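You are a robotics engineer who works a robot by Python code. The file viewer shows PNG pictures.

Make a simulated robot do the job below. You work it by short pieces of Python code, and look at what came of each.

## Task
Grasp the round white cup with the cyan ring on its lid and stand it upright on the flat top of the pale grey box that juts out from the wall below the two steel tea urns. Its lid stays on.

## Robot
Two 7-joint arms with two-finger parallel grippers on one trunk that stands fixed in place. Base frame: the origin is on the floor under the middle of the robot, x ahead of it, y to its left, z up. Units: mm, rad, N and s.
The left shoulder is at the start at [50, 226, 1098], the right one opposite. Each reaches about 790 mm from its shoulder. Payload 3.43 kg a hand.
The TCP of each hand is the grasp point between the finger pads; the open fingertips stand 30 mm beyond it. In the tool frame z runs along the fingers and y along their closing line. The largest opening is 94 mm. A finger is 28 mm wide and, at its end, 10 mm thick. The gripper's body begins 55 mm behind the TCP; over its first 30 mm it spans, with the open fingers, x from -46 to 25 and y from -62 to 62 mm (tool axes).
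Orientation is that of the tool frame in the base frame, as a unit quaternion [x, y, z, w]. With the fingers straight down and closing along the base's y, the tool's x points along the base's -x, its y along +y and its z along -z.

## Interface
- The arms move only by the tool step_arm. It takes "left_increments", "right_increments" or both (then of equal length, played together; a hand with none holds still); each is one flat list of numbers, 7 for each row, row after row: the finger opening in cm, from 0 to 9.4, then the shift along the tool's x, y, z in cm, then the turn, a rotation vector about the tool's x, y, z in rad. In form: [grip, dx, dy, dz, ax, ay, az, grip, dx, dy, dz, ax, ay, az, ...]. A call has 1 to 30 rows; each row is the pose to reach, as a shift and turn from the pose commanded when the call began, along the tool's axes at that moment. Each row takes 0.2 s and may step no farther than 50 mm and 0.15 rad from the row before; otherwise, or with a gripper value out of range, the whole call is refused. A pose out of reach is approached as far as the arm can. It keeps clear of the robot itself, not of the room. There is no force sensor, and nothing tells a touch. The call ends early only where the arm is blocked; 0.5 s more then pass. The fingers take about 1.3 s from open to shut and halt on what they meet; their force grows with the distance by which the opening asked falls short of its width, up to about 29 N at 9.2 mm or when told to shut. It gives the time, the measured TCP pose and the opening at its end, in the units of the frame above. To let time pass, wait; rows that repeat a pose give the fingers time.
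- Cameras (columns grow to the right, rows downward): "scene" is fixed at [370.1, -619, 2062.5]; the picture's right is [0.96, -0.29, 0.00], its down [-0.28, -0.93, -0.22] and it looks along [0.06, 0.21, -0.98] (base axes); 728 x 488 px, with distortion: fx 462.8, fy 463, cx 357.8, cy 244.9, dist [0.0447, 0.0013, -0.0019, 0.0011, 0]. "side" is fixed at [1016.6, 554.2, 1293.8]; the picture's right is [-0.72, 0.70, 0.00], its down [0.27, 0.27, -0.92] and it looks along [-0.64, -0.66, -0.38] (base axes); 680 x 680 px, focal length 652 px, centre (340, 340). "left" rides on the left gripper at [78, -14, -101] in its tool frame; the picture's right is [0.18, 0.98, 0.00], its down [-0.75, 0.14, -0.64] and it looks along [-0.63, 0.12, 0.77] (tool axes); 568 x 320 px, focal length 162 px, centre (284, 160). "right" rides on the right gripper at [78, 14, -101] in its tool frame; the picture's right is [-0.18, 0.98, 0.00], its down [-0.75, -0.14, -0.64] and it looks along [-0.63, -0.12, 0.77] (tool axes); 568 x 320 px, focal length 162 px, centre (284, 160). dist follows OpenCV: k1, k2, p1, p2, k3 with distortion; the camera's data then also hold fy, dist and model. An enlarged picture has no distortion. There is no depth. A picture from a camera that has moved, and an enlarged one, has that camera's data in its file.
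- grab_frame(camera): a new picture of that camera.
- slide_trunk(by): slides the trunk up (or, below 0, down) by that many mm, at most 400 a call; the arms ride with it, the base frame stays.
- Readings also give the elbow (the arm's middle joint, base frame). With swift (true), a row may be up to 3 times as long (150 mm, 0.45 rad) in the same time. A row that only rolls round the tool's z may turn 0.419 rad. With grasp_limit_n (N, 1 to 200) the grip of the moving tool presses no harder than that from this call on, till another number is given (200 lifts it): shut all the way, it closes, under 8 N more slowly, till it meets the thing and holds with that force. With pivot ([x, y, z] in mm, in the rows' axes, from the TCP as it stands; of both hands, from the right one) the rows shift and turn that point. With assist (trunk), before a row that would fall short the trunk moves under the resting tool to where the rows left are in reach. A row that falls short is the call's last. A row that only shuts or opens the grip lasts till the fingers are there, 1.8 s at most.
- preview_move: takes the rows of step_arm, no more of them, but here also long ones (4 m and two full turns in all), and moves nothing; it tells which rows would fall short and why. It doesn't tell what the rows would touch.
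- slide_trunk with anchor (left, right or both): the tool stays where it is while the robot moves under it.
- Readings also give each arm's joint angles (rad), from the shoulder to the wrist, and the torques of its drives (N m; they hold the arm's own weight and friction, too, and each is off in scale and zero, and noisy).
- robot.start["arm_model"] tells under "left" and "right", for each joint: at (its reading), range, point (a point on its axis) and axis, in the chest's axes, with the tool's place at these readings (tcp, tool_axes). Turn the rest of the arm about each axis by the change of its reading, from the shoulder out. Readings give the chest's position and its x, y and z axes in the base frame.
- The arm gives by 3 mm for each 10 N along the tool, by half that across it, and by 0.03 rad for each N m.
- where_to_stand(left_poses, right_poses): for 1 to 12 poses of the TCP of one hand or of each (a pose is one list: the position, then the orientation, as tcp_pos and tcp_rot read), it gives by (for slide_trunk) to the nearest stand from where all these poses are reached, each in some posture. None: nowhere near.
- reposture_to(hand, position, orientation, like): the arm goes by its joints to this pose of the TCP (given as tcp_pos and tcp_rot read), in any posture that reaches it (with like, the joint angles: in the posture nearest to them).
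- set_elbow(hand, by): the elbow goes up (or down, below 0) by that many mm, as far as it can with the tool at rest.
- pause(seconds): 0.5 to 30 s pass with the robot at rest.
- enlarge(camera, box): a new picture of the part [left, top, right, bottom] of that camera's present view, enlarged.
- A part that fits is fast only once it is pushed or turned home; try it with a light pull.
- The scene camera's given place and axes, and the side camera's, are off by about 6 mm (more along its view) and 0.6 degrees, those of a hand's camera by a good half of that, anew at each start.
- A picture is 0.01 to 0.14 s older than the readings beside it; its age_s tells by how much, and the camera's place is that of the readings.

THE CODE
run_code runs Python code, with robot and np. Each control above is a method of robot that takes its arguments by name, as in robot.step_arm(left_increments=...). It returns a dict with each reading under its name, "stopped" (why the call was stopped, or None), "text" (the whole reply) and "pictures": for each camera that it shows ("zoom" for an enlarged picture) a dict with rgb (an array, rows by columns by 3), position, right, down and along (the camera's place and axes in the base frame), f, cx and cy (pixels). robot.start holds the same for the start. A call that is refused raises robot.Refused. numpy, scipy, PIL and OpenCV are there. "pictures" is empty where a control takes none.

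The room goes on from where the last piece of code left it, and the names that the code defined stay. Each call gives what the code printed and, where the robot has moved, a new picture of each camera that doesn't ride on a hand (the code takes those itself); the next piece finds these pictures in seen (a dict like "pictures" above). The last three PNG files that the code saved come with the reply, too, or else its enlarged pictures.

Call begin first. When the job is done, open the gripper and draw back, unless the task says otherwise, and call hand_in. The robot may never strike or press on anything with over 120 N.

Request:
begin()

```text
The code runs in /workdir/runs/start0.
time_s: 0.0
left_tcp_pos: [393.5, 312.8, 1024.0]
left_tcp_rot: [-0.001, 1.0, 0.0, 0.0]
left_finger_gap: 94.1
left_joint angles: [1.674, 1.171, -1.304, 1.93, -1.398, 1.894, -2.346]
left_joint torques: [9.42, -0.51, 5.49, -0.33, 0.06, -0.15, 0.15]
left_elbow: [187.1, 497.4, 1115.0]
right_tcp_pos: [351.2, -464.9, 1057.2]
right_tcp_rot: [0.0, 1.0, 0.001, 0.001]
right_finger_gap: 94.2
right_joint angles: [0.051, 1.89, 0.169, 1.759, 1.93, -1.719, 0.234]
right_joint torques: [6.28, 11.91, 5.01, -2.43, -0.21, -0.05, 0.04]
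right_elbow: [64.9, -514.6, 1195.9]
trunk travel left (down, up): [-125.0, 142.0]
chest position: [0.0, 0.0, 1098.1]
chest axes: [[1.0, 0.0002, 0.0], [-0.0002, 1.0, 0.0], [0.0, 0.0, 1.0]]
at 0 s; pictures: scene, side
```

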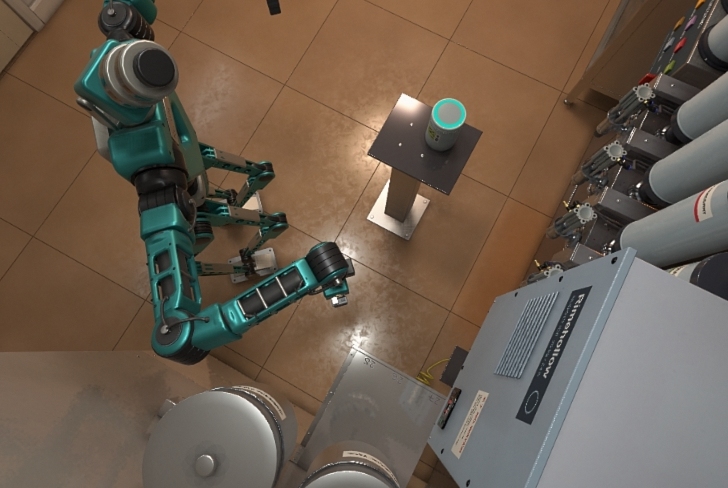

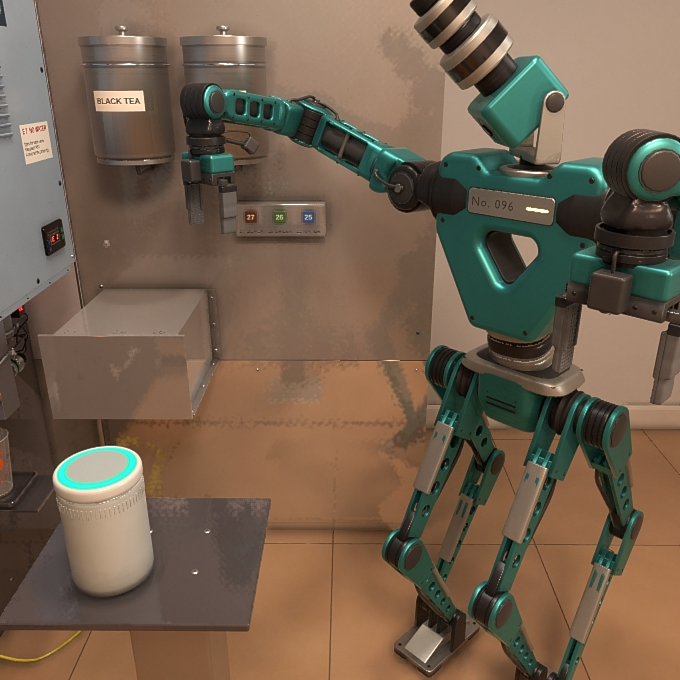

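```python
import numpy as np, cv2
from PIL import Image
print(robot.start.keys())
for k,v in robot.start['pictures'].items():
    print(k,{a:b for a,b in v.items() if a!='rgb'})
print(robot.start['arm_model'])
def save(p,name,s=1):
    im=Image.fromarray(np.asarray(p['rgb']).astype(np.uint8))
    if s!=1: im=im.resize((int(im.width*s),int(im.height*s)),Image.LANCZOS)
    im.save(name)
z1=robot.enlarge(camera='scene',box=[350,70,510,230])['pictures']['zoom']
z2=robot.enlarge(camera='side',box=[0,420,280,680])['pictures']['zoom']
r=robot.grab_frame(camera='right')['pictures']['right']
for z in (z1,z2,r): print({a:b for a,b in z.items() if a!='rgb'}, z['rgb'].shape)
save(z1,'z1.png');save(z2,'z2.png');save(r,'r.png',2)
```

```text
dict_keys(['stopped', 'text', 'time_s', 'left_tcp_pos', 'left_tcp_rot', 'left_finger_gap', 'left_joint angles', 'left_joint torques', 'left_elbow', 'right_tcp_pos', 'right_tcp_rot', 'right_finger_gap', 'right_joint angles', 'right_joint torques', 'right_elbow', 'trunk travel left (down, up)', 'chest position', 'chest axes', 'pictures', 'arm_model'])
scene {'position': array([ 370.1, -619. , 2062.5]), 'right': array([ 0.9571, -0.2898,  0.    ]), 'down': array([-0.2828, -0.9339, -0.2189]), 'along': array([ 0.0634,  0.2095, -0.9757]), 'f': 462.8, 'cx': 357.8, 'cy': 244.9, 'fy': 463.0, 'dist': array([ 0.0447,  0.0013, -0.0019,  0.0011,  0.    ]), 'model': 'radial', 'age_s': 0.03}
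right {'position': array([ 272.3, -450.7, 1157. ]), 'right': array([1.856e-01, 9.826e-01, 6.000e-04]), 'down': array([ 0.7537, -0.1428,  0.6416]), 'along': array([ 0.6306, -0.1186, -0.767 ]), 'f': 161.7, 'cx': 284.0, 'cy': 160.0, 'age_s': 0.028}
left {'position': array([ 318. ,  299.3, 1121.3]), 'right': array([-0.185 ,  0.9828, -0.0017]), 'down': array([0.7539, 0.143 , 0.6414]), 'along': array([ 0.6305,  0.1174, -0.7672]), 'f': 161.7, 'cx': 284.0, 'cy': 160.0, 'age_s': 0.048}
side {'position': array([1016.6,  554.2, 1293.8]), 'right': array([-0.7167,  0.6974,  0.    ]), 'down': array([ 0.2661,  0.2735, -0.9243]), 'along': array([-0.6446, -0.6625, -0.3816]), 'f': 651.9, 'cx': 340.0, 'cy': 340.0, 'age_s': 0.025}
{'left': {'at': [1.67429, 1.17077, -1.30306, 1.93103, -1.39783, 1.89403, -2.34625], 'range': [[-1.15192, 2.96706], [-0.40143, 2.56563], [-2.56563, 2.56563], [0.03491, 2.51327], [-2.86234, 2.86234], [-2.00713, 2.00713], [-3.00197, 3.00197]], 'point': [[50.0, 161.2, 0.0], [50.0, 225.6, 0.0], [85.3, 309.6, 3.7], [184.8, 497.9, 19.3], [260.6, 448.9, 52.5], [393.5, 313.7, 116.0], [393.5, 313.7, 61.0]], 'axis': [[0.0, -1.0, 0.0], [-0.1033, 0.0, 0.9947], [-0.3874, -0.921, -0.0402], [0.3419, -0.103, -0.9341], [-0.6647, 0.6761, -0.3179], [0.7132, 0.7009, -0.0005], [0.0001, 0.0006, 1.0]], 'slides': [False, False, False, False, False, False, False], 'tcp': [393.5, 313.6, -74.0], 'tool_axes': [[-1.0, -0.0012, 0.0001], [-0.0012, 1.0, -0.0006], [-0.0001, -0.0006, -1.0]]}, 'right': {'at': [0.05131, 1.89019, 0.17, 1.75912, 1.92999, -1.71985, 0.23457], 'range': [[-1.15192, 2.96706], [-0.40143, 2.56563], [-2.56563, 2.56563], [0.03491, 2.51327], [-2.86234, 2.86234], [-2.00713, 2.00713], [-3.00197, 3.00197]], 'point': [[50.0, -161.2, 0.0], [50.0, -225.6, 0.0], [48.5, -312.2, 28.6], [64.6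, -513.0, 99.5], [158.5, -509.8, 120.4], [350.7, -463.8, 150.1], [350.7, -463.8, 95.1]], 'axis': [[0.0, -1.0, 0.0], [-0.9987, 0.0, -0.0512], [-0.0161, -0.9495, 0.3135], [-0.2169, 0.3094, 0.9259], [0.9618, 0.23, 0.1485], [0.2326, -0.9726, -0.0001], [0.0, 0.0001, -1.0]], 'slides': [False, False, False, False, False, False, False], 'tcp': [350.7, -463.8, -39.9], 'tool_axes': [[-1.0, -0.0002, 0.0], [-0.0002, 1.0, 0.0001], [0.0, 0.0001, -1.0]]}}
{'position': array([ 370.1, -619. , 2062.5]), 'right': array([ 0.9571, -0.2898,  0.    ]), 'down': array([-0.2828, -0.9339, -0.2189]), 'along': array([ 0.0634,  0.2095, -0.9757]), 'f': 1415.4, 'cx': 144.6, 'cy': 530.3, 'age_s': 0.03} (485, 728, 3)
{'position': array([1016.6,  554.2, 1293.8]), 'right': array([-0.7167,  0.6974,  0.    ]), 'down': array([ 0.2661,  0.2735, -0.9243]), 'along': array([-0.6446, -0.6625, -0.3816]), 'f': 1583.1, 'cx': 825.7, 'cy': -145.7, 'age_s': 0.025} (680, 680, 3)
{'position': array([ 272.3, -450.7, 1157. ]), 'right': array([1.856e-01, 9.826e-01, 6.000e-04]), 'down': array([ 0.7537, -0.1428,  0.6416]), 'along': array([ 0.6306, -0.1186, -0.767 ]), 'f': 161.7, 'cx': 284.0, 'cy': 160.0, 'age_s': 0.028} (320, 568, 3)
at 0 s; pictures: z1.png, z2.png, r.png
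```

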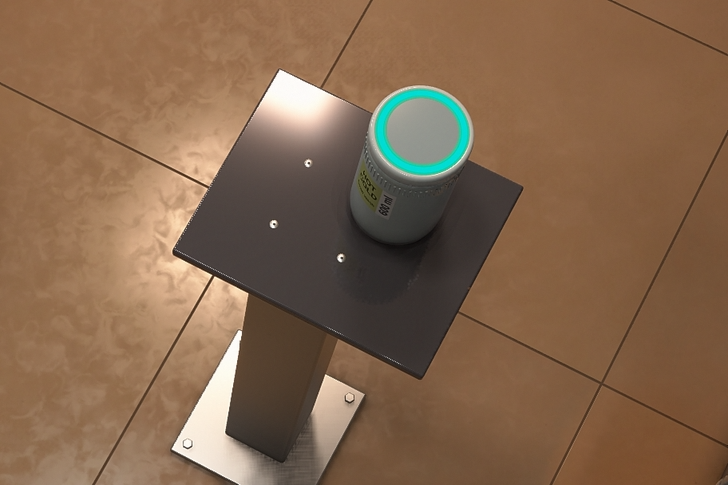

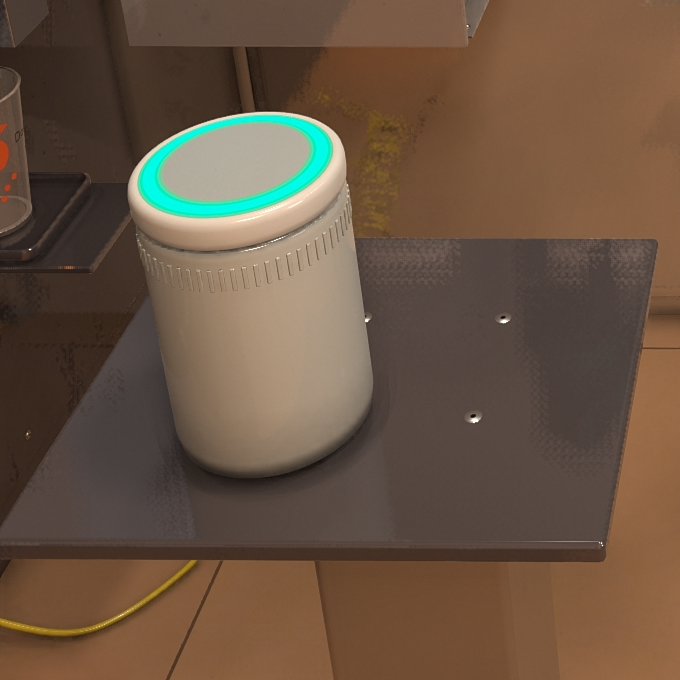

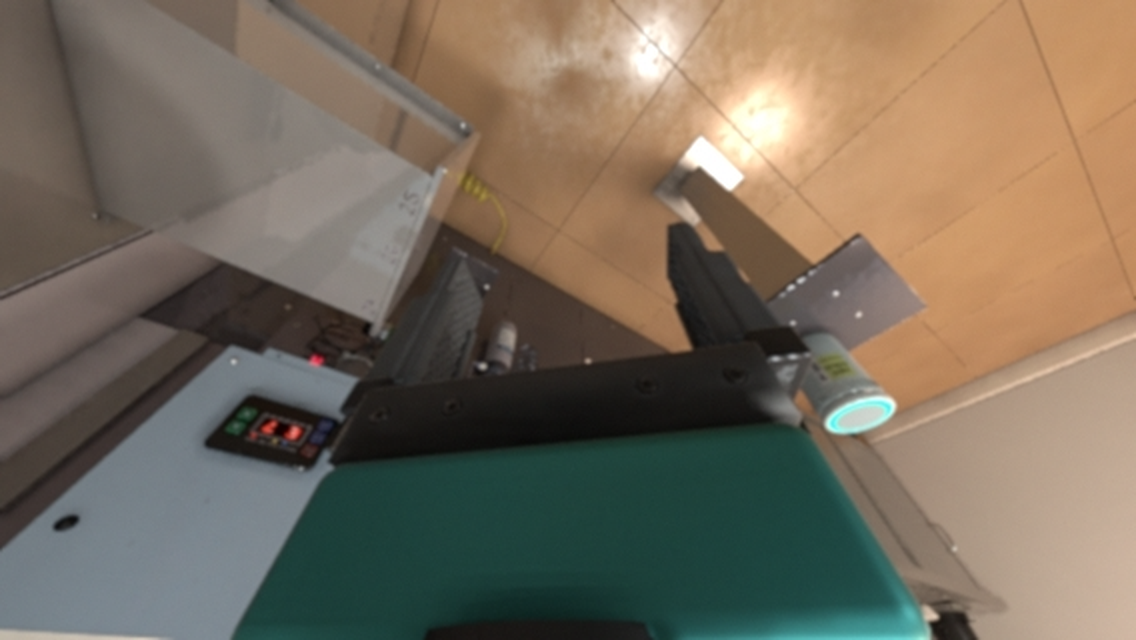

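```python
z3=robot.enlarge(camera='scene',box=[270,320,500,488])['pictures']['zoom']
z4=robot.enlarge(camera='side',box=[10,230,250,450])['pictures']['zoom']
z5=robot.enlarge(camera='side',box=[20,0,340,300])['pictures']['zoom']
for z in (z3,z4,z5): print({a:b for a,b in z.items() if a!='rgb'}, z['rgb'].shape)
save(z3,'z3.png',1.5);save(z4,'z4.png',1.5);save(z5,'z5.png',1.5)
```

```text
{'position': array([ 370.1, -619. , 2062.5]), 'right': array([ 0.9571, -0.2898,  0.    ]), 'down': array([-0.2828, -0.9339, -0.2189]), 'along': array([ 0.0634,  0.2095, -0.9757]), 'f': 1353.4, 'cx': 285.4, 'cy': -218.7, 'age_s': 0.03} (485, 728, 3)
{'position': array([1016.6,  554.2, 1293.8]), 'right': array([-0.7167,  0.6974,  0.    ]), 'down': array([ 0.2661,  0.2735, -0.9243]), 'along': array([-0.6446, -0.6625, -0.3816]), 'f': 1847.0, 'cx': 935.0, 'cy': 340.0, 'age_s': 0.025} (680, 680, 3)
{'position': array([1016.6,  554.2, 1293.8]), 'right': array([-0.7167,  0.6974,  0.    ]), 'down': array([ 0.2661,  0.2735, -0.9243]), 'along': array([-0.6446, -0.6625, -0.3816]), 'f': 1385.2, 'cx': 680.0, 'cy': 722.5, 'age_s': 0.025} (680, 680, 3)
at 0 s; pictures: z3.png, z4.png, z5.png
```

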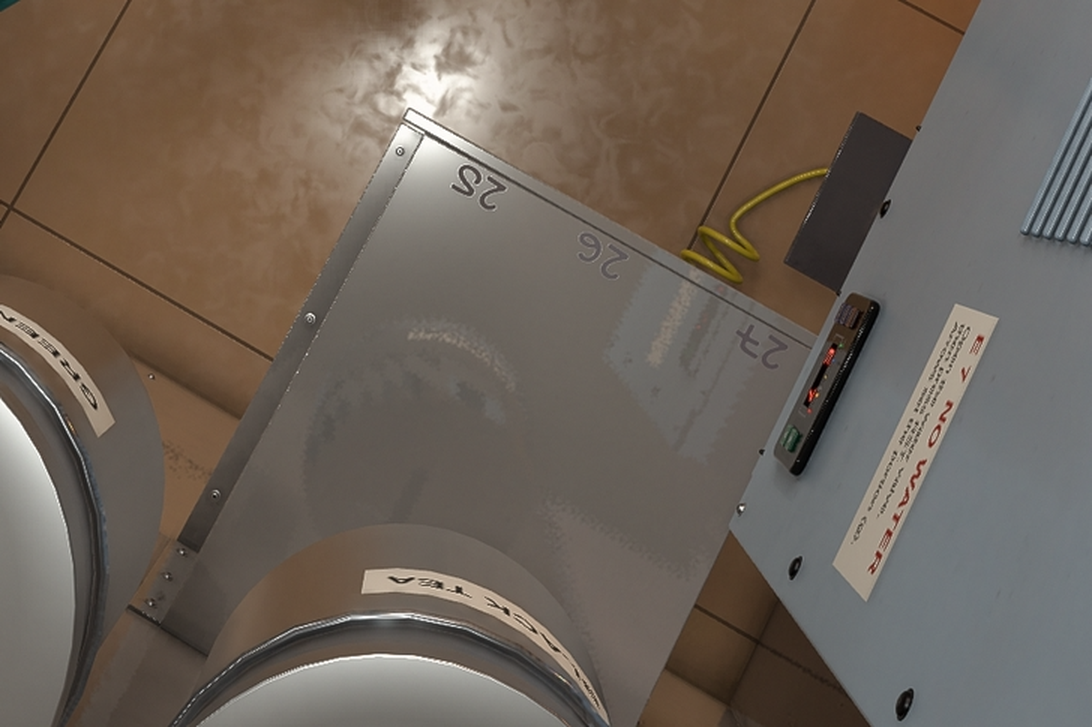

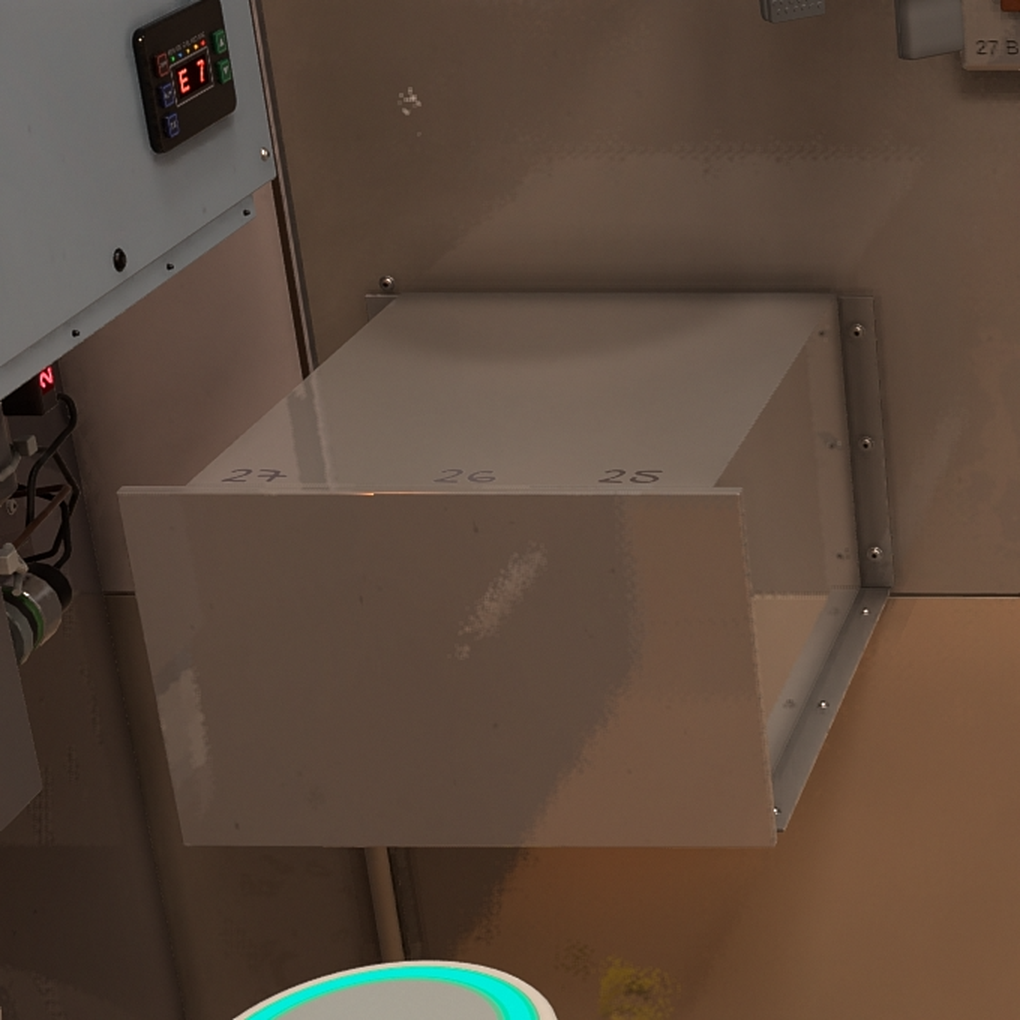

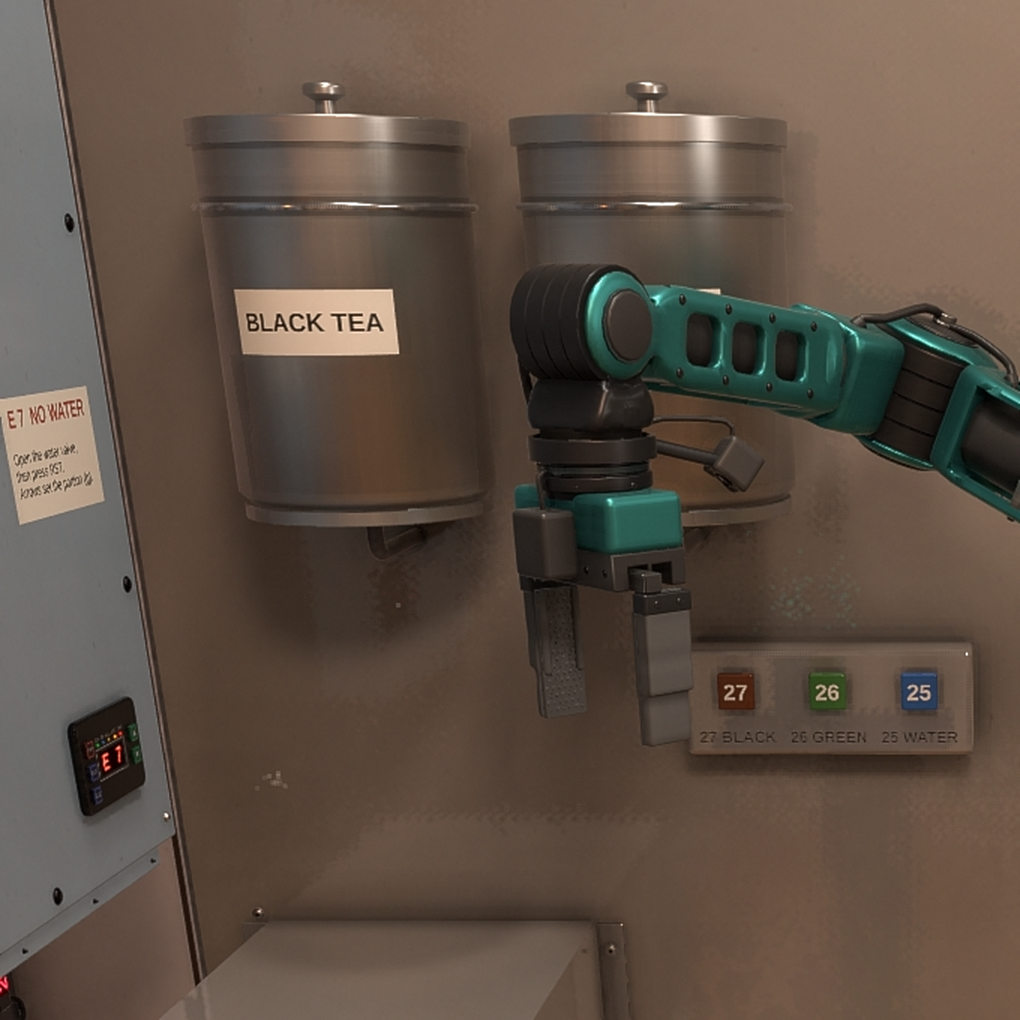

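```python
def ray(p,u,v):
    if 'dist' in p and p.get('dist') is not None:
        K=np.array([[p['f'],0,p['cx']],[0,p.get('fy',p['f']),p['cy']],[0,0,1.]])
        x,y=cv2.undistortPoints(np.array([[[u,v]]],float),K,np.array(p['dist'],float))[0,0]
    else:
        x,y=(u-p['cx'])/p['f'],(v-p['cy'])/p['f']
    d=np.array(p['along'])+x*np.array(p['right'])+y*np.array(p['down'])
    return np.array(p['position'],float),d/np.linalg.norm(d)
def tri(*rays):
    A=np.zeros((3,3));b=np.zeros(3)
    for o,d in rays:
        M=np.eye(3)-np.outer(d,d);A+=M;b+=M@o
    P=np.linalg.solve(A,b)
    return P.round(1),[round(float(np.linalg.norm(np.cross(P-o,d))),1) for o,d in rays]
def onz(p,u,v,z):
    o,d=ray(p,u,v);return (o+d*(z-o[2])/d[2]).round(1)
def proj(p,P):
    q=np.array(P,float)-p['position']
    x,y,z=q@p['right'],q@p['down'],q@p['along']
    if 'dist' in p and p.get('dist') is not None:
        K=np.array([[p['f'],0,p['cx']],[0,p.get('fy',p['f']),p['cy']],[0,0,1.]])
        return cv2.projectPoints(np.array([[x,y,z]]),np.zeros(3),np.zeros(3),K,np.array(p['dist'],float))[0][0,0]
    return np.array([p['cx']+p['f']*x/z,p['cy']+p['f']*y/z])
S=robot.start['pictures']
print('lid',tri(ray(z1,423,130),ray(z2,237,164)))
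print('lid 3',tri(ray(z1,423,130),ray(z2,237,164),ray(r,861/2,415/2)))
print('screws',tri(ray(z1,308,162),ray(z2,473,416)),tri(ray(z1,273,224),ray(z2,503,318)),tri(ray(z1,341,258),ray(z2,367,317)))
print('ped corners',tri(ray(z1,279,69),ray(z2,605,543)),tri(ray(z1,173,251),ray(z2,657,240)))
print('box front right corner',tri(ray(z3,408/1.5,109/1.5),ray(z4,741/1.5,489/1.5)))
print('25',tri(ray(z3,478/1.5,187/1.5),ray(z4,630/1.5,477/1.5)))
print('26',tri(ray(z3,603/1.5,255/1.5),ray(z4,465/1.5,477/1.5)))
print('27',tri(ray(z3,760/1.5,346/1.5),ray(z4,254/1.5,476/1.5)))
print('back',tri(ray(z3,160/1.5,622/1.5),ray(z4,838/1.5,295/1.5)))
print('urn knob green',tri(ray(S['scene'],204,465),ray(z5,646/1.5,88/1.5)))
print('label black',tri(ray(z3,363/1.5,570/1.5),ray(z5,398/1.5,353/1.5)),tri(ray(z3,361/1.5,593/1.5),ray(z5,393/1.5,290/1.5)))
print('display',tri(ray(z3,822/1.5,378/1.5),ray(z4,193/1.5,77/1.5)))
print('screw cabinet corner',tri(ray(z3,741/1.5,510/1.5),ray(z4,264/1.5,154/1.5)))
```

```text
lid (array([788.2, -79.7, 886.9]), [9.1, 9.1])
lid 3 (array([786.2, -83.1, 877.3]), [13.4, 9.6, 10.4])
screws (array([719.1, -12.1, 740.4]), [8.1, 8.1]) (array([665.2, -65.9, 738.8]), [7.4, 7.4]) (array([ 717.7, -120. ,  737.8]), [8.9, 8.9])
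ped corners (array([722.2,  97.2, 740.5]), [9.6, 9.6]) (array([561.1, -63.6, 737.1]), [6.9, 6.9])
box front right corner (array([ 358.4, -603.1,  772.9]), [3.4, 3.4])
25 (array([ 386.8, -661. ,  770.9]), [2.6, 2.6])
26 (array([ 447.3, -721.5,  770.5]), [3.6, 3.6])
27 (array([ 522.5, -800.1,  769.7]), [3.2, 3.2])
back (array([ 135.8, -846.3,  768.3]), [0.2, 0.2])
urn knob green (array([ 130. , -706.3, 1378.9]), [3.9, 3.9])
label black (array([ 297.7, -772.6, 1216.2]), [0.6, 0.6]) (array([ 297.4, -772.6, 1255.1]), [0.2, 0.2])
display (array([ 522. , -794.3,  978.2]), [3.8, 3.8])
screw cabinet corner (array([ 469. , -854.9,  918.2]), [2.4, 2.4])
at 0 s; pictures: none, as the robot has not moved
```

```python
l=robot.grab_frame(camera='left')['pictures']['left']
save(l,'l.png',2)
print(proj(l,[786,-83,880]),proj(l,[786,-83,740]))
zr=robot.enlarge(camera='right',box=[370,110,480,230])['pictures']['zoom']
c=proj(l,[786,-83,810])
zl=robot.enlarge(camera='left',box=[int(c[0]-60),int(c[1]-60),int(c[0]+60),int(c[1]+60)])['pictures']['zoom']
save(zr,'zr.png',2);save(zl,'zl.png',2)
for z in (zr,zl): print({a:b for a,b in z.items() if a!='rgb'}, z['rgb'].shape)
```

```text
[112.42793032 213.26136059] [146.45379221 175.96678831]
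{'position': array([ 272.3, -450.7, 1157. ]), 'right': array([1.856e-01, 9.826e-01, 6.000e-04]), 'down': array([ 0.7537, -0.1428,  0.6416]), 'along': array([ 0.6306, -0.1186, -0.767 ]), 'f': 431.3, 'cx': -92.0, 'cy': 133.3, 'age_s': 0.028} (320, 568, 3)
{'position': array([ 318. ,  299.3, 1121.3]), 'right': array([-0.185 ,  0.9828, -0.0017]), 'down': array([0.7539, 0.143 , 0.6414]), 'along': array([ 0.6305,  0.1174, -0.7672]), 'f': 431.3, 'cx': 692.0, 'cy': 74.7, 'age_s': 0.048} (320, 568, 3)
at 0 s; pictures: l.png, zr.png, zl.png
```

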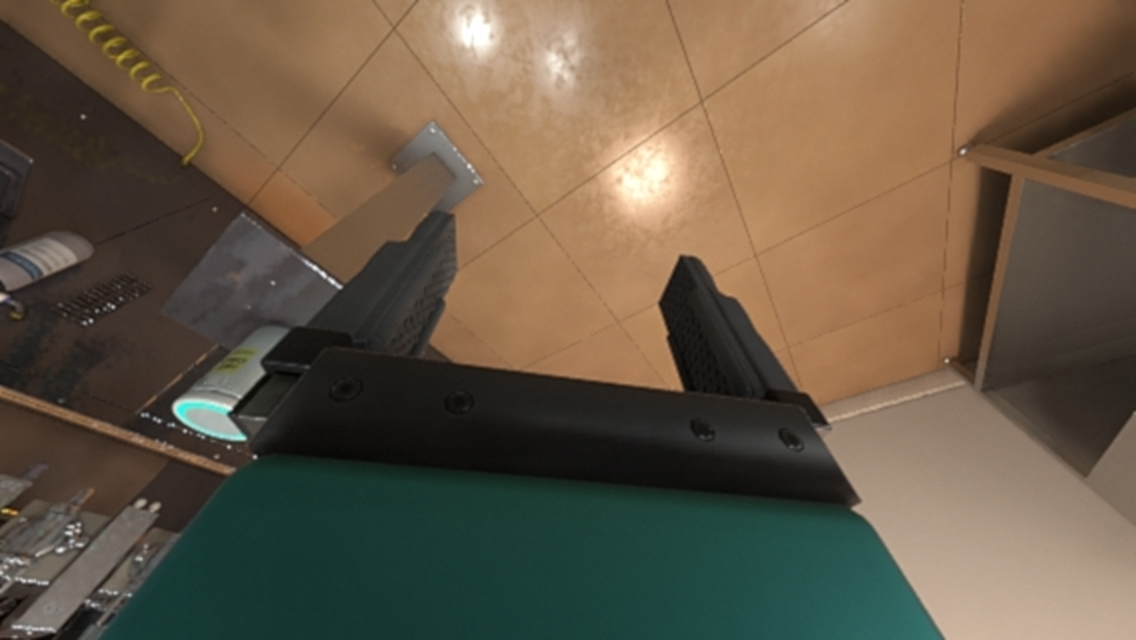

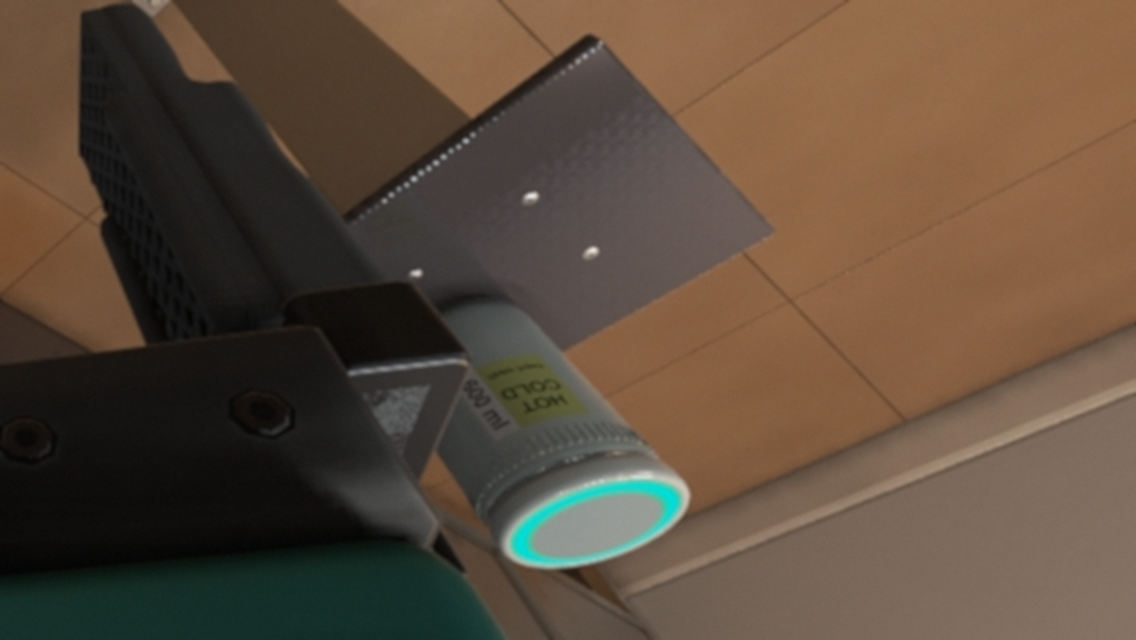

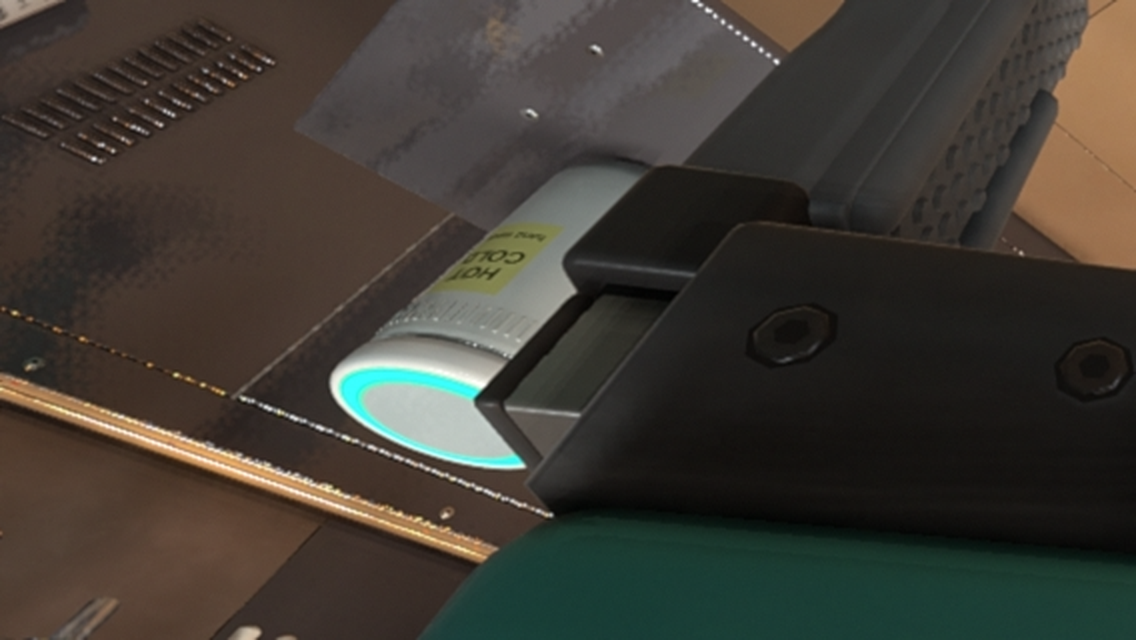

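```python
print('screw B',tri(ray(zr,531/2,198/2),ray(zl,596/2,49/2)))
print('screw C',tri(ray(zr,416/2,273/2),ray(zl,530/2,113/2)))
print('lid',tri(ray(zr,596/2,520/2),ray(zl,440/2,418/2)))
def cyan(p):
    a=np.asarray(p['rgb']).astype(int)
    return (a[...,1]-a[...,0]>90)&(a[...,1]>170)
from scipy.optimize import least_squares
def ringpts(p):
    m=cyan(p).astype(np.uint8)
    cs,_=cv2.findContours(m,cv2.RETR_EXTERNAL,cv2.CHAIN_APPROX_NONE)
    return max(cs,key=cv2.contourArea)[:,0,:].astype(float)+0.5
def fitc(xy):
    A=np.c_[2*xy,np.ones(len(xy))];s=np.linalg.lstsq(A,(xy**2).sum(1),rcond=None)[0]
    R=np.sqrt(s[2]+s[0]**2+s[1]**2)
    return s[:2].round(1),round(R,2),round(np.std(np.linalg.norm(xy-s[:2],axis=1)),2)
for n,p in (('z1',z1),('z2',z2),('zr',zr)):
    pts=ringpts(p)
    for z in (860,870,880,890):
        print(n,z,fitc(np.array([onz(p,u,v,z)[:2] for u,v in pts])))
print(onz(z1,370,128,872),onz(z1,474,134,872))
```

```text
screw B (array([654.6, -77.1, 724.8]), [0.6, 0.6])
screw C (array([ 707.4, -130.6,  725.2]), [0.9, 0.9])
lid (array([774.9, -93. , 875.8]), [3.1, 3.1])
z1 860 (array([805.2, -72.2]), np.float64(43.24), np.float64(0.27))
z1 870 (array([801.6, -76.7]), np.float64(42.89), np.float64(0.26))
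z1 880 (array([798. , -81.3]), np.float64(42.53), np.float64(0.26))
z1 890 (array([794.4, -85.8]), np.float64(42.17), np.float64(0.26))
z2 860 (array([ 765., -116.]), np.float64(44.07), np.float64(0.31))
z2 870 (array([ 770.8, -100.5]), np.float64(43.06), np.float64(0.31))
z2 880 (array([776.6, -85.1]), np.float64(42.04), np.float64(0.3))
z2 890 (array([782.4, -69.6]), np.float64(41.03), np.float64(0.29))
zr 860 (array([802.6, -75.3]), np.float64(39.51), np.float64(4.12))
zr 870 (array([784.8, -87.9]), np.float64(38.18), np.float64(3.98))
zr 880 (array([ 766.9, -100.6]), np.float64(36.86), np.float64(3.84))
zr 890 (array([ 749.1, -113.2]), np.float64(35.53), np.float64(3.71))
[756.1 -60.2 872. ] [845.7 -93.6 872. ]
at 0 s; pictures: none, as the robot has not moved
```

```python
za=robot.enlarge(camera='side',box=[25,440,190,605])['pictures']['zoom']
zb=robot.enlarge(camera='scene',box=[405,88,490,160])['pictures']['zoom']
for z in (za,zb): print({a:b for a,b in z.items() if a!='rgb'}, z['rgb'].shape)
save(za,'za.png',1.5);save(zb,'zb.png',1.5)
```

```text
{'position': array([1016.6,  554.2, 1293.8]), 'right': array([-0.7167,  0.6974,  0.    ]), 'down': array([ 0.2661,  0.2735, -0.9243]), 'along': array([-0.6446, -0.6625, -0.3816]), 'f': 2686.5, 'cx': 1298.2, 'cy': -412.1, 'age_s': 0.025} (680, 680, 3)
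{'position': array([ 370.1, -619. , 2062.5]), 'right': array([ 0.9571, -0.2898,  0.    ]), 'down': array([-0.2828, -0.9339, -0.2189]), 'along': array([ 0.0634,  0.2095, -0.9757]), 'f': 3146.4, 'cx': -241.6, 'cy': 1058.1, 'age_s': 0.03} (485, 728, 3)
at 0 s; pictures: za.png, zb.png
```

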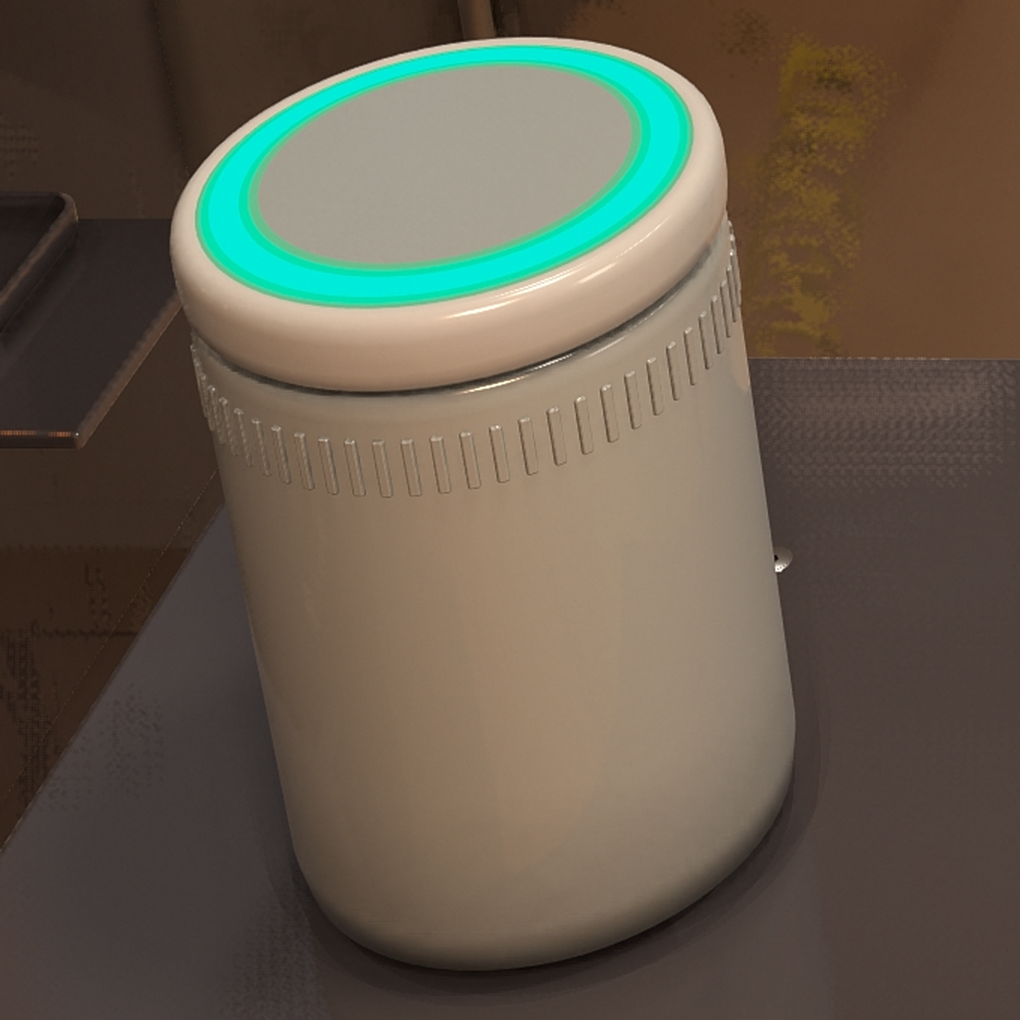

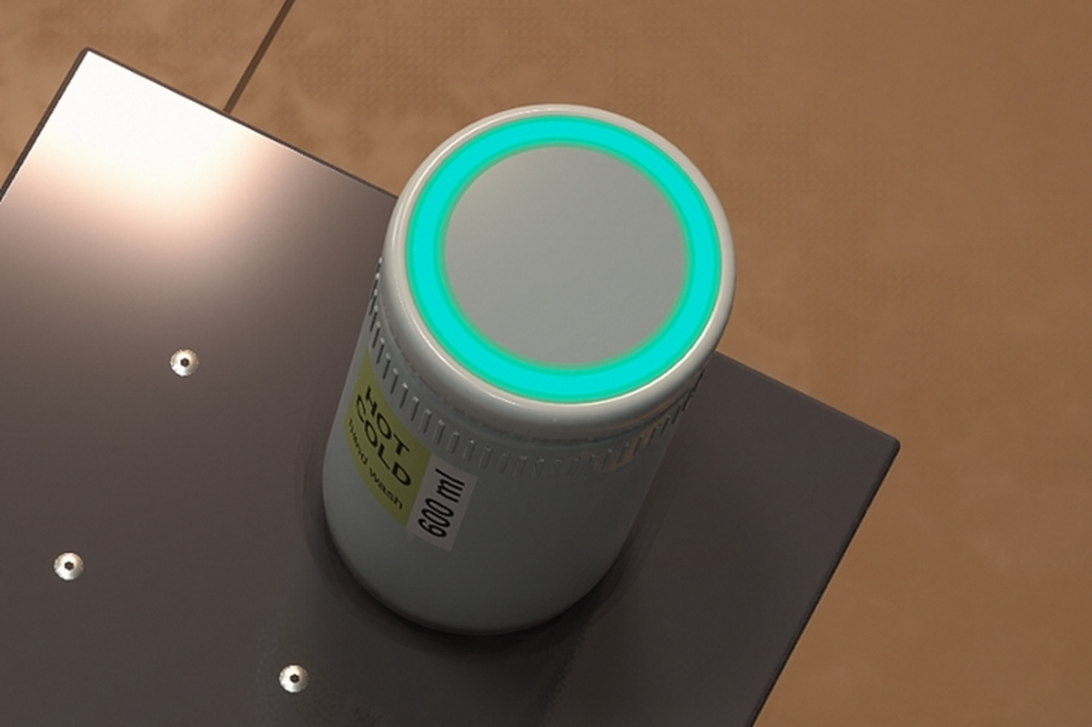

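```python
def axdist(p,u,v,c):
    o,d=ray(p,u,v); h=d[:2]/np.linalg.norm(d[:2]); w=np.array(c)-o[:2]
    t=w@h/np.linalg.norm(d[:2])
    return round(float(h[0]*w[1]-h[1]*w[0]),1), round(float(o[2]+t*d[2]),1)
c=(774.3,-91.3)
for u,v in [(171,265),(218,480),(252,630),(297,855),(727,170),(750,400),(773,560),(795,720)]:
    print(u,v,axdist(za,u/1.5,v/1.5,c))
c=(799.4,-79.5)
for u,v in [(385,225),(352,360),(323,470),(726,320),(675,430),(622,560)]:
    print(u,v,axdist(zb,u/1.5,v/1.5,c))
from scipy.spatial.transform import Rotation as Rot
AM=robot.start['arm_model']
def fk(side,q,chest=np.array([0,0,1098.1]),full=False):
    m=AM[side];R=np.eye(3);t=np.zeros(3);pts=[]
    for i in range(7):
        a=np.array(m['axis'][i]);a=a/np.linalg.norm(a);p=np.array(m['point'][i])
        pts.append(R@p+t+chest)
        Ri=Rot.from_rotvec(a*(q[i]-m['at'][i])).as_matrix()
        t=R@(p-Ri@p)+t;R=R@Ri
    P=R@np.array(m['tcp'])+t+chest
    T=R@np.array(m['tool_axes']).T
    return (P,T,np.array(pts)) if full else (P,T)
print(fk('right',AM['right']['at'],full=True))
```

```text
171 265 (-48.4, 870.6)
218 480 (-47.8, 823.2)
252 630 (-47.1, 788.6)
297 855 (-47.1, 734.8)
727 170 (48.4, 865.0)
750 400 (46.9, 812.8)
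773 560 (47.1, 774.5)
795 720 (47.1, 734.9)
385 225 (-49.4, 867.1)
352 360 (-47.0, 788.9)
323 470 (-45.4, 717.9)
726 320 (47.5, 879.9)
675 430 (47.7, 814.4)
622 560 (49.8, 730.2)
(array([ 350.7, -463.8, 1058.2]), array([[-1.e+00, -2.e-04,  0.e+00],
       [-2.e-04,  1.e+00,  1.e-04],
       [ 0.e+00,  1.e-04, -1.e+00]]), array([[  50. , -161.2, 1098.1],
       [  50. , -225.6, 1098.1],
       [  48.5, -312.2, 1126.7],
       [  64.6, -513. , 1197.6],
       [ 158.5, -509.8, 1218.5],
       [ 350.7, -463.8, 1248.2],
       [ 350.7, -463.8, 1193.2]]))
at 0 s; pictures: none, as the robot has not moved
```

```python
def ori(yaw,pitch,camtop=True,roll=0):
    y=np.radians(yaw);p=np.radians(pitch)
    z=np.array([np.cos(y)*np.cos(p),np.sin(y)*np.cos(p),-np.sin(p)])
    x=np.array([np.cos(y)*np.sin(p),np.sin(y)*np.sin(p),np.cos(p)])
    if not camtop: x=-x
    R=np.c_[x,np.cross(z,x),z]
    return R@Rot.from_rotvec([0,0,np.radians(roll)]).as_matrix()
def quat(R): return Rot.from_matrix(R).as_quat().tolist()
def ik(side,P,R,q0,chestz=1098.1,w=2.0):
    rg=np.array(AM[side]['range']);q0=np.clip(q0,rg[:,0]+.03,rg[:,1]-.03)
    def f(q):
        p,T=fk(side,q,np.array([0,0,chestz]))
        return np.r_[p-P,300*Rot.from_matrix(T@R.T).as_rotvec(),w*(q-q0)]
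    s=least_squares(f,q0,bounds=(rg[:,0]+.02,rg[:,1]-.02))
    return s.x,np.linalg.norm(s.fun[:6])
rng=np.random.default_rng(0)
rg=np.array(AM['right']['range'])
def sols(P,R,cz,n=25):
    out=[]
    for i in range(n):
        q,e=ik('right',np.array(P,float),R,rng.uniform(rg[:,0],rg[:,1]),cz,w=0.3)
        if e<1: out.append(q)
    for q in sorted(out,key=lambda q:q[4]):
        print(q.round(2),fk('right',q,np.array([0,0,cz]),True)[2][3].round(0))
print('pick');sols([775,-92,800],ori(10,15),985)
print('place');sols([374,-768,840],ori(-65,15),985)
print(robot.where_to_stand(right_poses=[[775,-92,800]+quat(ori(10,15)),[374,-768,840]+quat(ori(-65,15))])['text'])
print(robot.where_to_stand(right_poses=[[775,-92,800]+quat(ori(10,0)),[374,-768,840]+quat(ori(-65,0))])['text'])
```

```text
pick
[ 1.   -0.38  0.52  0.76 -0.05 -0.4   2.54] [ 300. -122.  845.]
[ 0.95 -0.22  0.07  0.76 -0.03 -0.41  2.98] [ 303. -160.  828.]
[ 1.04  0.06 -0.7   0.76  0.01 -0.41 -2.51] [ 320. -231.  844.]
[ 1.07  0.09 -0.81  0.76  0.02 -0.41 -2.4 ] [ 323. -239.  851.]
[ 1.64  0.03 -2.55  0.76  0.06 -0.37 -0.67] [ 354. -223.  989.]
[ 1.47  0.16 -1.98  0.76  0.06 -0.39 -1.26] [ 351. -257.  948.]
place
[ 1.14  0.21  1.52  1.53 -0.16 -0.68  2.12] [ 317. -309.  864.]
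[ 1.34  1.71 -1.69  1.53  0.12 -0.9  -1.34] [  28. -529.  988.]
[-0.98  2.55 -0.81  1.53  0.17 -0.68  0.31] [ 260. -408. 1108.]
[-0.7   2.3  -0.64  1.53  0.21 -0.75 -0.2 ] [ 186. -460. 1123.]
[-0.69  2.3  -0.64  1.53  0.21 -0.75 -0.2 ] [ 185. -461. 1123.]
[ 2.57  0.95  2.55  1.53  0.21 -0.77 -0.39] [ 155. -479. 1117.]
[ 2.57  0.95  2.55  1.53  0.21 -0.77 -0.39] [ 155. -479. 1117.]
by: None
by: None
at 0 s; pictures: scene, side
```

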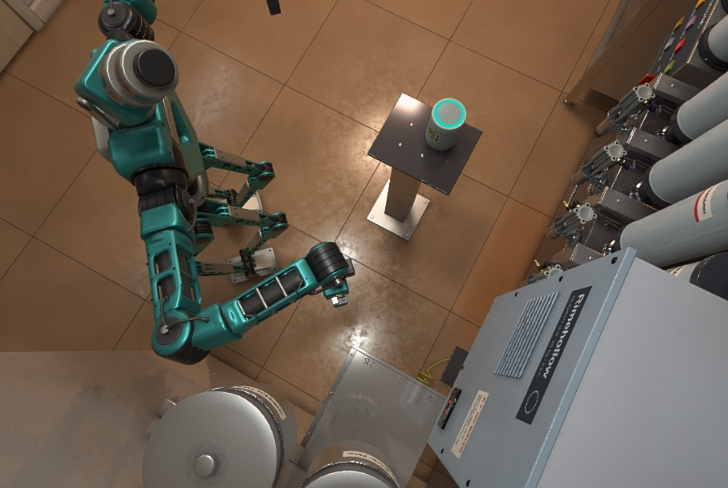

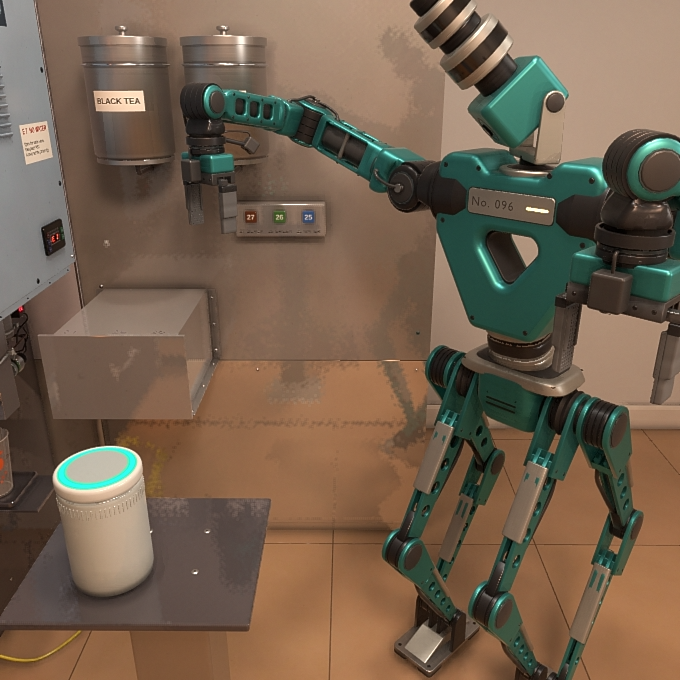

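```python
for P,y,p,ct in [([775,-92,800],10,15,True),([775,-92,800],10,0,True),([775,-92,800],10,30,True),([775,-92,820],10,15,True),([775,-92,800],10,15,False),([750,-96,800],10,15,True),([720,-100,800],10,15,True),([374,-768,840],-65,15,True),([374,-768,840],-65,0,True),([374,-768,840],-65,15,False)]:
    print(P,y,p,ct,robot.where_to_stand(right_poses=[P+quat(ori(y,p,ct))])['text'])
```

```text
[775, -92, 800] 10 15 True by: None
[775, -92, 800] 10 0 True by: None
[775, -92, 800] 10 30 True by: None
[775, -92, 820] 10 15 True by: -100.0
[775, -92, 800] 10 15 False by: None
[750, -96, 800] 10 15 True by: -100.0
[720, -100, 800] 10 15 True by: -100.0
[374, -768, 840] -65 15 True by: -100.0
[374, -768, 840] -65 0 True by: -100.0
[374, -768, 840] -65 15 False by: -100.0
at 0 s; pictures: scene, side
```

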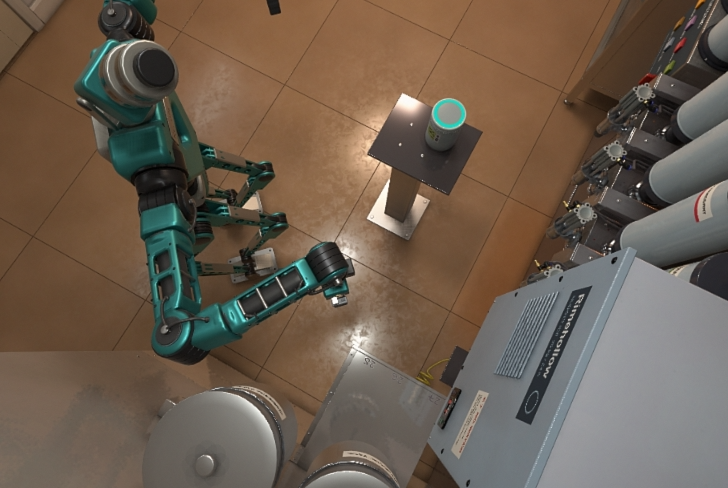

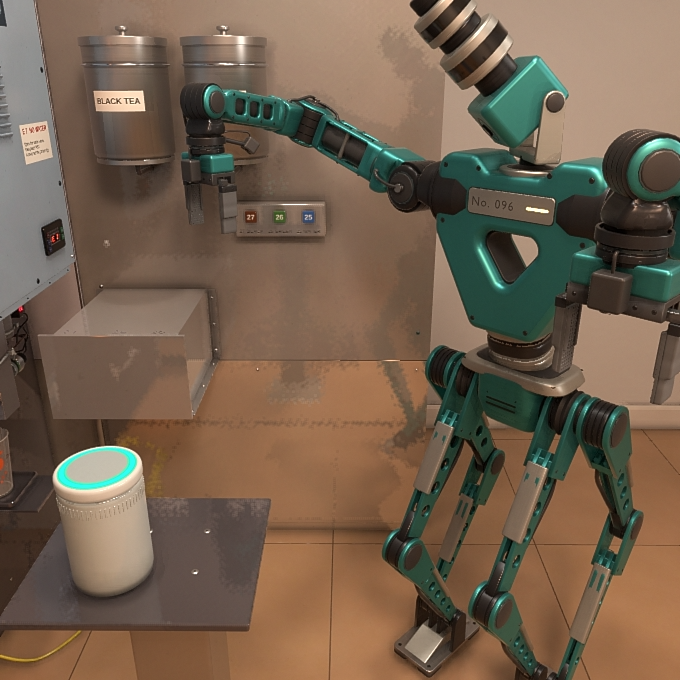

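```python
last=robot.start
def pose(side='right'):
    return np.array(last[side+'_tcp_pos'],float),Rot.from_quat(last[side+'_tcp_rot']).as_matrix()
def rows_to(P,R,grip,side='right',step=30,astep=0.1,hold=0):
    p0,R0=pose(side)
    d=R0.T@(np.array(P,float)-p0); rv=Rot.from_matrix(R0.T@R).as_rotvec()
    n=int(max(1,np.ceil(np.linalg.norm(d)/step),np.ceil(np.linalg.norm(rv)/astep)))
    rows=[]
    for i in list(range(1,n+1))+[n]*hold:
        s=i/n; rows+= [grip]+list(d*s/10)+list(rv*s)
    return [float(x) for x in rows]
def show(side='right'):
    print('t',last['time_s'],'pos',last[side+'_tcp_pos'],'rot',last[side+'_tcp_rot'],'gap',last[side+'_finger_gap'],'\n q',last[side+'_joint angles'],'elbow',last[side+'_elbow'],'\n tau',last[side+'_joint torques'],'chest',last['chest position'],'stopped',last['stopped'])
def goto(P,R,grip,side='right',step=30,astep=0.1,hold=0,**kw):
    global last
    last=robot.step_arm(**{side+'_increments':rows_to(P,R,grip,side,step,astep,hold)},**kw); show(side); return last
def prev(P,R,grip=9.4,side='right',**kw):
    print(robot.preview_move(**{side+'_increments':rows_to(P,R,grip,side,**kw)})['text'])
p0,R0=pose()
prev([450,-260,1040],R0)
goto([450,-260,1040],R0,9.4)
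print(last['text'])
```

```text
every row is in reach
t 2.1 pos [449.4, -258.1, 1039.9] rot [0.0, 1.0, 0.0, 0.0] gap 94.2 
 q [-0.674, 2.405, 0.745, 1.71, 2.175, -1.389, 0.644] elbow [205.4, -416.9, 1269.1] 
 tau [12.04, 3.52, 4.28, -3.12, -0.14, 0.09, 0.02] chest [-0.1, -0.1, 1097.7] stopped None
time_s: 2.1
left_tcp_pos: [393.4, 312.7, 1024.1]
left_tcp_rot: [-0.001, 1.0, 0.0, 0.0]
left_finger_gap: 94.1
left_joint angles: [1.676, 1.171, -1.302, 1.93, -1.396, 1.895, -2.346]
left_joint torques: [9.57, -1.0, 5.59, -0.45, 0.09, -0.16, 0.15]
left_elbow: [187.1, 497.4, 1115.0]
right_tcp_pos: [449.4, -258.1, 1039.9]
right_tcp_rot: [0.0, 1.0, 0.0, 0.0]
right_finger_gap: 94.2
right_joint angles: [-0.674, 2.405, 0.745, 1.71, 2.175, -1.389, 0.644]
right_joint torques: [12.04, 3.52, 4.28, -3.12, -0.14, 0.09, 0.02]
right_elbow: [205.4, -416.9, 1269.1]
right joints allow a turn about the tool's z of: [2.443, -3.665]
trunk travel left (down, up): [-125.0, 142.0]
chest position: [-0.1, -0.1, 1097.7]
chest axes: [[1.0, 0.0, 0.0002], [0.0, 1.0, 0.0002], [-0.0002, -0.0002, 1.0]]
at 2 s; pictures: scene, side
```

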